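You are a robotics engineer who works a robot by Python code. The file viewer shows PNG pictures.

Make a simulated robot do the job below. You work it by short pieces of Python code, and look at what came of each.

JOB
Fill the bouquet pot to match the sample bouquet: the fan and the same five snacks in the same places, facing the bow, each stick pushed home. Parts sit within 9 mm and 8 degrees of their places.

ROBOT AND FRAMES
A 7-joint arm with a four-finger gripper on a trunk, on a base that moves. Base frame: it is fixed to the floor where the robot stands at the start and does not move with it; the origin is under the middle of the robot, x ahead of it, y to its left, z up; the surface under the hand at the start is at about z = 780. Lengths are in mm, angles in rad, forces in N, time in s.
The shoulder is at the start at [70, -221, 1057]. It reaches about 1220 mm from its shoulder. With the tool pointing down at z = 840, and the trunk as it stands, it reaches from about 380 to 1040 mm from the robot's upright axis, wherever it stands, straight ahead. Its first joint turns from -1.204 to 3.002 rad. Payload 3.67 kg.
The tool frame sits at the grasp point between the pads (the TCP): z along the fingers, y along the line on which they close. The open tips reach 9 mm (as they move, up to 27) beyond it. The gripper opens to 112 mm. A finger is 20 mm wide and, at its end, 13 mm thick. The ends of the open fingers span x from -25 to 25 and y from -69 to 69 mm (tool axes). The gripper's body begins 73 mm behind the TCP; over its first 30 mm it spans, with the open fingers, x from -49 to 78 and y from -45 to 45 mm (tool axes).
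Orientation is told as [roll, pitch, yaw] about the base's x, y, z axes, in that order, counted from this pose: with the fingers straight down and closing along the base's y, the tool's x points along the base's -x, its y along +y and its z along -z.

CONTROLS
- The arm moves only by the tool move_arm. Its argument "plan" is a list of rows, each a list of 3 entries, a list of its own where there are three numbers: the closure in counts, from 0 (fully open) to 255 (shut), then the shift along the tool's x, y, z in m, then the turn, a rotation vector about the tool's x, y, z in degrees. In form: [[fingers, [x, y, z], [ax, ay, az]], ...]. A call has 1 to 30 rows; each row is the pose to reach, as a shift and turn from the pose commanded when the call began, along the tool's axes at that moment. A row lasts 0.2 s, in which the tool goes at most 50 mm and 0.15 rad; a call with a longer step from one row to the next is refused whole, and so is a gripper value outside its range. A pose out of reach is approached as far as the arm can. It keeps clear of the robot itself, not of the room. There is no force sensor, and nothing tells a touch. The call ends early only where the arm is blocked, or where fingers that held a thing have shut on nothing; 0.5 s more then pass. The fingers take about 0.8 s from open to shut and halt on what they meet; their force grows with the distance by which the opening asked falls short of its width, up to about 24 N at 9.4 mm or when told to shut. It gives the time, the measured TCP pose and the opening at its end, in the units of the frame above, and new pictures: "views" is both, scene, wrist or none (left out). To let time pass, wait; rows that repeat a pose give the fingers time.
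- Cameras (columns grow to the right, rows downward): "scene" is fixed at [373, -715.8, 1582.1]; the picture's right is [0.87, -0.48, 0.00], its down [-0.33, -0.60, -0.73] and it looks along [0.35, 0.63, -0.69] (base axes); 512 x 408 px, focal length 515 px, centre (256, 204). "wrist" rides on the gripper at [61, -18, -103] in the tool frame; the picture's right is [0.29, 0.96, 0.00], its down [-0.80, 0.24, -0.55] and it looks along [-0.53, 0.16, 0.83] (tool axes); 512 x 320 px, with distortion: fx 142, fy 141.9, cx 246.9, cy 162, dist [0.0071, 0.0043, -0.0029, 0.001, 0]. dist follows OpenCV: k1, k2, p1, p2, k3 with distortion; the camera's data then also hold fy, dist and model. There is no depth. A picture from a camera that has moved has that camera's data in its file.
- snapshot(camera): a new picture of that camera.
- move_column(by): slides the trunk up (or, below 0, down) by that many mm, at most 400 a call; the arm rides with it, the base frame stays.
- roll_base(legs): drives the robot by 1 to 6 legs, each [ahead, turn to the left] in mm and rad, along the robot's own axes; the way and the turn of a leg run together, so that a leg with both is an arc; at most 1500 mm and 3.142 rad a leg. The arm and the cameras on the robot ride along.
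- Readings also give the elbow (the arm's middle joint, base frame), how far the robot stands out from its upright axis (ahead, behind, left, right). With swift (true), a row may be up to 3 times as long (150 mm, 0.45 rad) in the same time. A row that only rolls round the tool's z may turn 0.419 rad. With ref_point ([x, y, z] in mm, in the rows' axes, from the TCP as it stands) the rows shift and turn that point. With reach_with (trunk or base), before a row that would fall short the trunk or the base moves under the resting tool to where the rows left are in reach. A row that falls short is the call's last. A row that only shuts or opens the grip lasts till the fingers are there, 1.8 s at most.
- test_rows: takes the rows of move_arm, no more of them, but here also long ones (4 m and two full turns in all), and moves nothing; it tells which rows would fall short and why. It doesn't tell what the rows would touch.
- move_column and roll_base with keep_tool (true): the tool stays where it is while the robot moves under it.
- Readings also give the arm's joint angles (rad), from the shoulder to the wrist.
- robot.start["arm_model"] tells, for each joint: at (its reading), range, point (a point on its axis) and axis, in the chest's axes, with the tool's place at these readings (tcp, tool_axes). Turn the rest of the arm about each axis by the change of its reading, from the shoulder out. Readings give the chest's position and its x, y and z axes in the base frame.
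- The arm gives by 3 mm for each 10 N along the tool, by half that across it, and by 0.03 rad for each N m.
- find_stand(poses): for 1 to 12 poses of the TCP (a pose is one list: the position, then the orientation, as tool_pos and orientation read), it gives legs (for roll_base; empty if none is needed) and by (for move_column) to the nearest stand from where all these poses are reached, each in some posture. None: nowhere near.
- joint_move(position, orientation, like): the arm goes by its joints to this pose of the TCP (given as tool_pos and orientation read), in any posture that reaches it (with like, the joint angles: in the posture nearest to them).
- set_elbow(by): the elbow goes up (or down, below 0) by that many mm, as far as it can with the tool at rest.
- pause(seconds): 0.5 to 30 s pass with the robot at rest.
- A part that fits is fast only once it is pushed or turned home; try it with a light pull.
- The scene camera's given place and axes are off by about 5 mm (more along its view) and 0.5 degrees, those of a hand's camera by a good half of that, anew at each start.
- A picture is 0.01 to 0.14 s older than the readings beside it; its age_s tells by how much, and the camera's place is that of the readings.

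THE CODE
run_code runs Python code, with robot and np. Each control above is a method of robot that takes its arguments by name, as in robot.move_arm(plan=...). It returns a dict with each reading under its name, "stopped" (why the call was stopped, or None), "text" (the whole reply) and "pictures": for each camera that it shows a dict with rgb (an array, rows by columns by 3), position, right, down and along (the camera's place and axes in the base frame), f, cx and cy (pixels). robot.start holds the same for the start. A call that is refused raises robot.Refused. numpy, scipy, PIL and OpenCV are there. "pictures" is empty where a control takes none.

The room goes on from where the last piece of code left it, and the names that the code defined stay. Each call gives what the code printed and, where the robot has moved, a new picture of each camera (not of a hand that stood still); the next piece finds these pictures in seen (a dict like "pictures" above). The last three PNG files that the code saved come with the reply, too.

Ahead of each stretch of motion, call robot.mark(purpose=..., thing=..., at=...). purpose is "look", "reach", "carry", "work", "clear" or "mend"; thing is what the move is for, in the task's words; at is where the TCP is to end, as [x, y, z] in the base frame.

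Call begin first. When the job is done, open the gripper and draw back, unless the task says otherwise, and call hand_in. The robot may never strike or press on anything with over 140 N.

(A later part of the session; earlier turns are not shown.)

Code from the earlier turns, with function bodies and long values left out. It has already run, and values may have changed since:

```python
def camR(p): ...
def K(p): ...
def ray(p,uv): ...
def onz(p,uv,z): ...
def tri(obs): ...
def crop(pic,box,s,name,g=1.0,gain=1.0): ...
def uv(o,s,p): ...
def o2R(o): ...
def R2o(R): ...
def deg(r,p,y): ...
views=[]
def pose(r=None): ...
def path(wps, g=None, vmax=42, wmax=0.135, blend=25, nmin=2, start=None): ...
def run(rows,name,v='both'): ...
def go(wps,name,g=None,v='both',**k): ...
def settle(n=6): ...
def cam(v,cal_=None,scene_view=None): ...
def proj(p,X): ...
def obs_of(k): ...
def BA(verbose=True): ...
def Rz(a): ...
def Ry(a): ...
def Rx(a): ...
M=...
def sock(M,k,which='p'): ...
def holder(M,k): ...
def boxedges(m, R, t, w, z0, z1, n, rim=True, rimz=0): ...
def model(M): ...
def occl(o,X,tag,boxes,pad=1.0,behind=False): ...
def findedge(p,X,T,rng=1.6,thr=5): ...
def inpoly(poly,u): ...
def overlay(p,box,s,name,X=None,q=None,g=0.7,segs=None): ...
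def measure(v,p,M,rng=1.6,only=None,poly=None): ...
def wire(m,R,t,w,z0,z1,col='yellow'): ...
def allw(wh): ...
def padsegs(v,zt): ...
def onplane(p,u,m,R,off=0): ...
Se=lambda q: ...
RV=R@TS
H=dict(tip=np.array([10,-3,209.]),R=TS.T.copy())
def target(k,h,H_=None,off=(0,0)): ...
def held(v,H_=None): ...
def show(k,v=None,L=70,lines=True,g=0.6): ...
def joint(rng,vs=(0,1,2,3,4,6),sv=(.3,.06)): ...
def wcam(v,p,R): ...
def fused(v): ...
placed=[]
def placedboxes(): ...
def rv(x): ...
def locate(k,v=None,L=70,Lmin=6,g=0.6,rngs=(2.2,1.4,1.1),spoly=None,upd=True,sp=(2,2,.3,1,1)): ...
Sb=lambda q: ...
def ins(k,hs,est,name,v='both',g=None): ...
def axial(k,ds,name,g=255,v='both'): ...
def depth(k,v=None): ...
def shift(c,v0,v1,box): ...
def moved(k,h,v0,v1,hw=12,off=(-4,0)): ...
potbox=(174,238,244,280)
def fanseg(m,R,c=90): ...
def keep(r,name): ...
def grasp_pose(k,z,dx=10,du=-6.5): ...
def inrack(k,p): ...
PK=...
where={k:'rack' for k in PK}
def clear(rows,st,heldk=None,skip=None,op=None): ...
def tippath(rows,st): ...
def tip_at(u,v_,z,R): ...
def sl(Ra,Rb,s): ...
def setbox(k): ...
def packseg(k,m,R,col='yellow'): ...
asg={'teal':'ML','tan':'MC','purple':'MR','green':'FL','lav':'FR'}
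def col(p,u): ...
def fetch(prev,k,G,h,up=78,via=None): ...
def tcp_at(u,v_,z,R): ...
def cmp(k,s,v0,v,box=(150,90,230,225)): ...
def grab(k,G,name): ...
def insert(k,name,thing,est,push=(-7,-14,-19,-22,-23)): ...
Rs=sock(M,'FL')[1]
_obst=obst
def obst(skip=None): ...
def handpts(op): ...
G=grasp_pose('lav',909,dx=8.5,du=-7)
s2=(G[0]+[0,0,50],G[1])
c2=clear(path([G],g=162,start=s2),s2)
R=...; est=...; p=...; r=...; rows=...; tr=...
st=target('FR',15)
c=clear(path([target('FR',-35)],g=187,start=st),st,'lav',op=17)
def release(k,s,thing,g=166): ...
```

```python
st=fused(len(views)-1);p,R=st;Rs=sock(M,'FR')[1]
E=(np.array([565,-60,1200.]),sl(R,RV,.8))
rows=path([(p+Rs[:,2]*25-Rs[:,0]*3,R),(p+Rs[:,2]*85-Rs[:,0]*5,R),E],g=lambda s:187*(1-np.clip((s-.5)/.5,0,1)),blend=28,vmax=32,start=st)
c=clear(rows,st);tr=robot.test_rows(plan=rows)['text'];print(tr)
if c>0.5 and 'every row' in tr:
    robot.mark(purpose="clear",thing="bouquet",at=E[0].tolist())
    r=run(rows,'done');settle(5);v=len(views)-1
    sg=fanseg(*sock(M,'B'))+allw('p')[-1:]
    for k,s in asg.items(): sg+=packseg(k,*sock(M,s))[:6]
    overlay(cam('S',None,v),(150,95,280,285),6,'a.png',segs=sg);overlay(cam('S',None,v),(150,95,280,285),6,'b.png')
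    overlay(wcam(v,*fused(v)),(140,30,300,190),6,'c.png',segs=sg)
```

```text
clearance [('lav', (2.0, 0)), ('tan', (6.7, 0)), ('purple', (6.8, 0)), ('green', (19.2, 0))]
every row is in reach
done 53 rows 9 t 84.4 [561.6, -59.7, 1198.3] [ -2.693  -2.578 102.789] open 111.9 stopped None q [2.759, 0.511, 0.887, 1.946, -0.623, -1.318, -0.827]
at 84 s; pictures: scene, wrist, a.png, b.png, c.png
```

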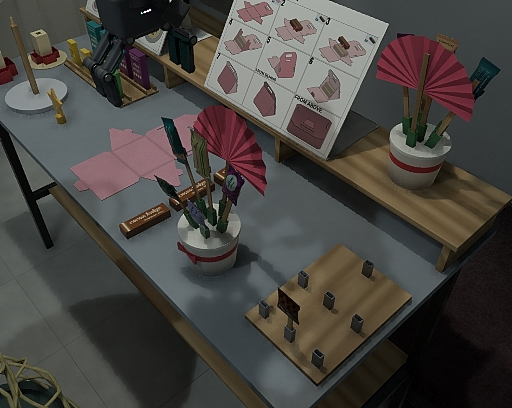

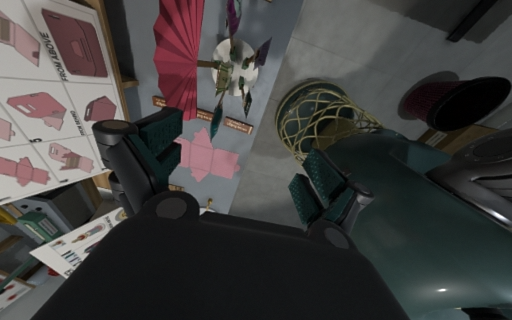

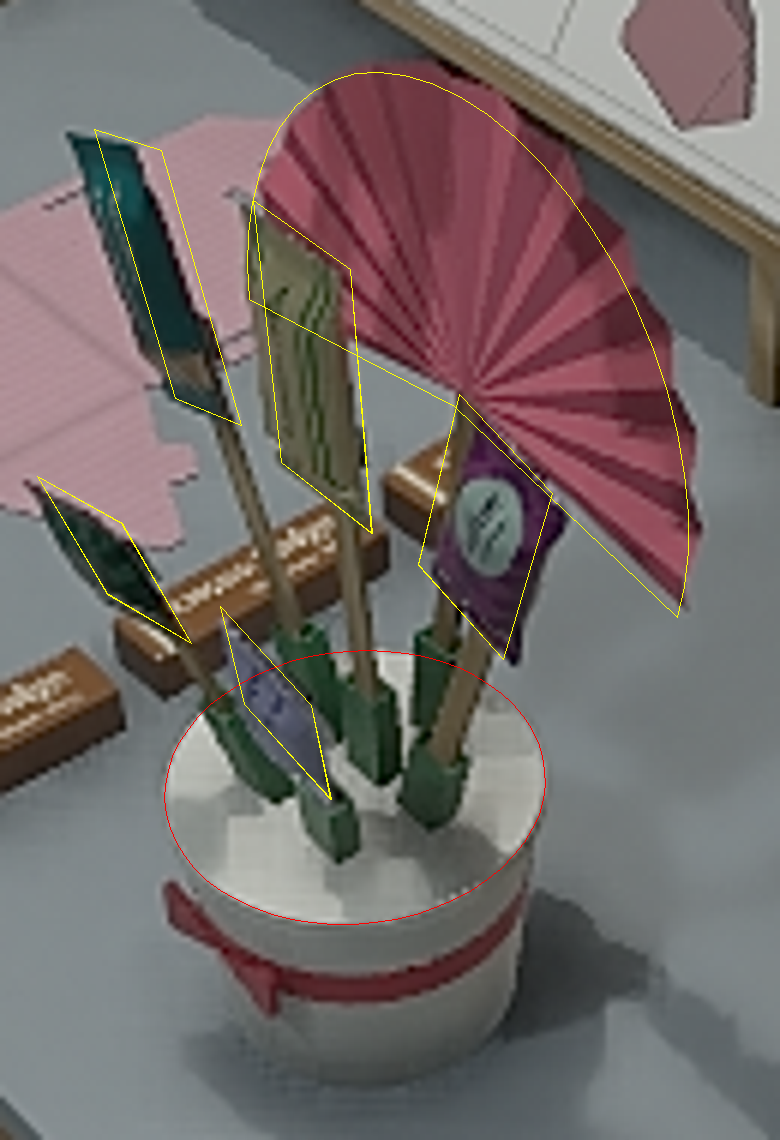

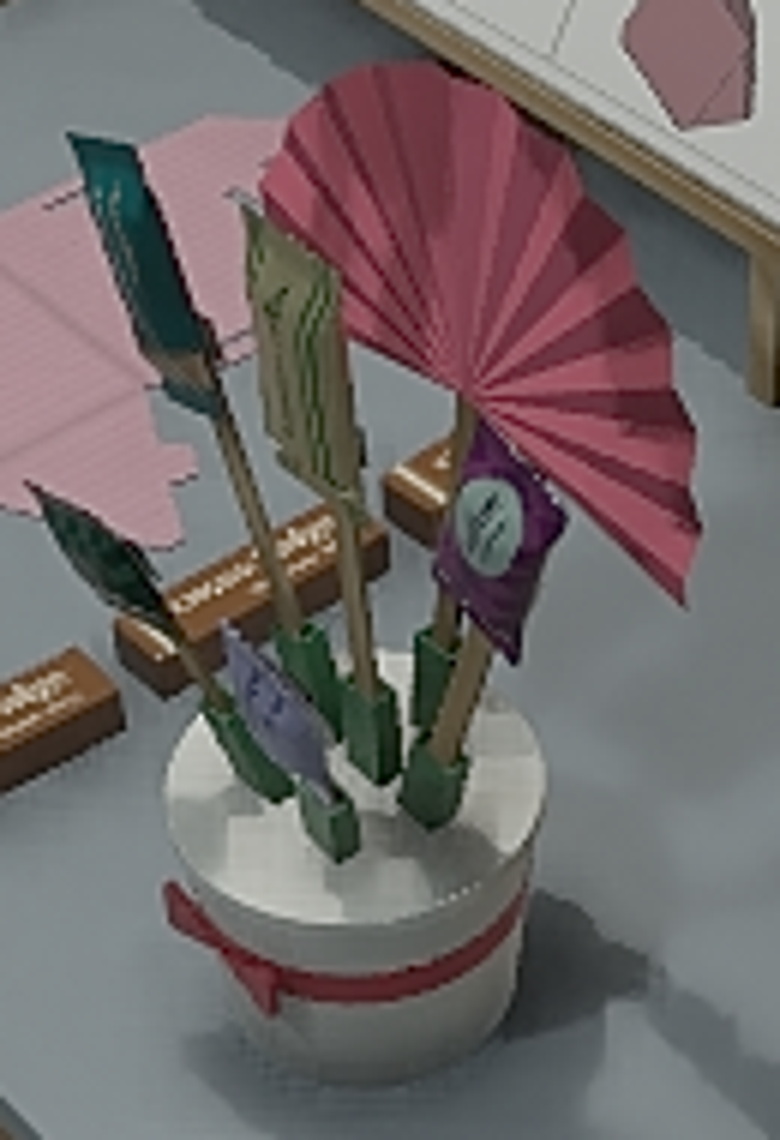

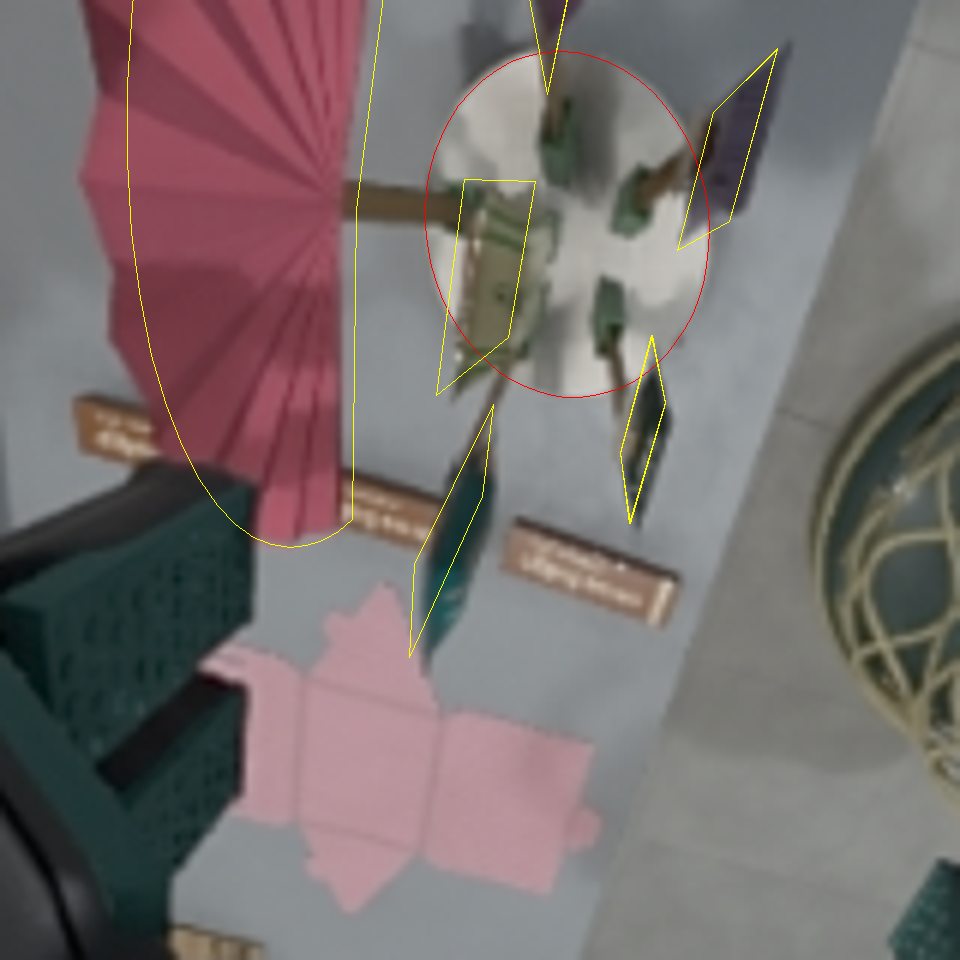

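```python
v=len(views)-1;Wc=wcam(v,*fused(v));Sc=cam('S',None,v)
for k,a,b,sg_ in(('teal',(66,131),(423,680),1),('tan',(243,203),(452,400),1),('green',(25,481),(639,533),1),('lav',(224,624),(743,216),1)):
    X,e=tri([(Sc,uv((150,95),6,a)),(Wc,uv((140,30),6,b))]);m,R=sock(M,asg[k]);z0,z1,hw,t=PK[k]
    d=R.T@(X-m)-[-1.5-t/2,hw*sg_,z1-826];L=z1-826+18
    print(k,'top corner off',d.round(1),'lean deg',round(np.degrees(np.hypot(*d[:2])/L),1),'centre off mm',round(np.hypot(*d[:2])*((z0+z1)/2-808)/L,1),np.round(e,1))
for n,b in dict(pot=potbox,sample=(385,125,455,190),brown=(276,286,304,345),bars=(118,200,165,238),blank=(70,140,140,200),rack=(340,240,412,340)).items(): print(n,shift('scene',0,v,b))
```

```text
teal top corner off [-4.6  8.3  0.1] lean deg 2.9 centre off mm 7.3 [0.1 0.1]
tan top corner off [-3.8 -0.4  1.1] lean deg 1.1 centre off mm 2.9 [0.1 0.1]
green top corner off [-3.7  2.4  0.4] lean deg 2.3 centre off mm 3.4 [0.5 0.5]
lav top corner off [-2.9 -3.4 -1.7] lean deg 2.2 centre off mm 3.3 [1. 1.]
pot [-0.312  0.061]
sample [0.    0.025]
brown [0.109 0.205]
bars [ 0.003 -0.004]
blank [0.008 0.007]
rack [ 0.472 -0.496]
at 84 s; pictures: none, as the robot has not moved
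```

Request:
hand_in()

```text
Handed in.
```

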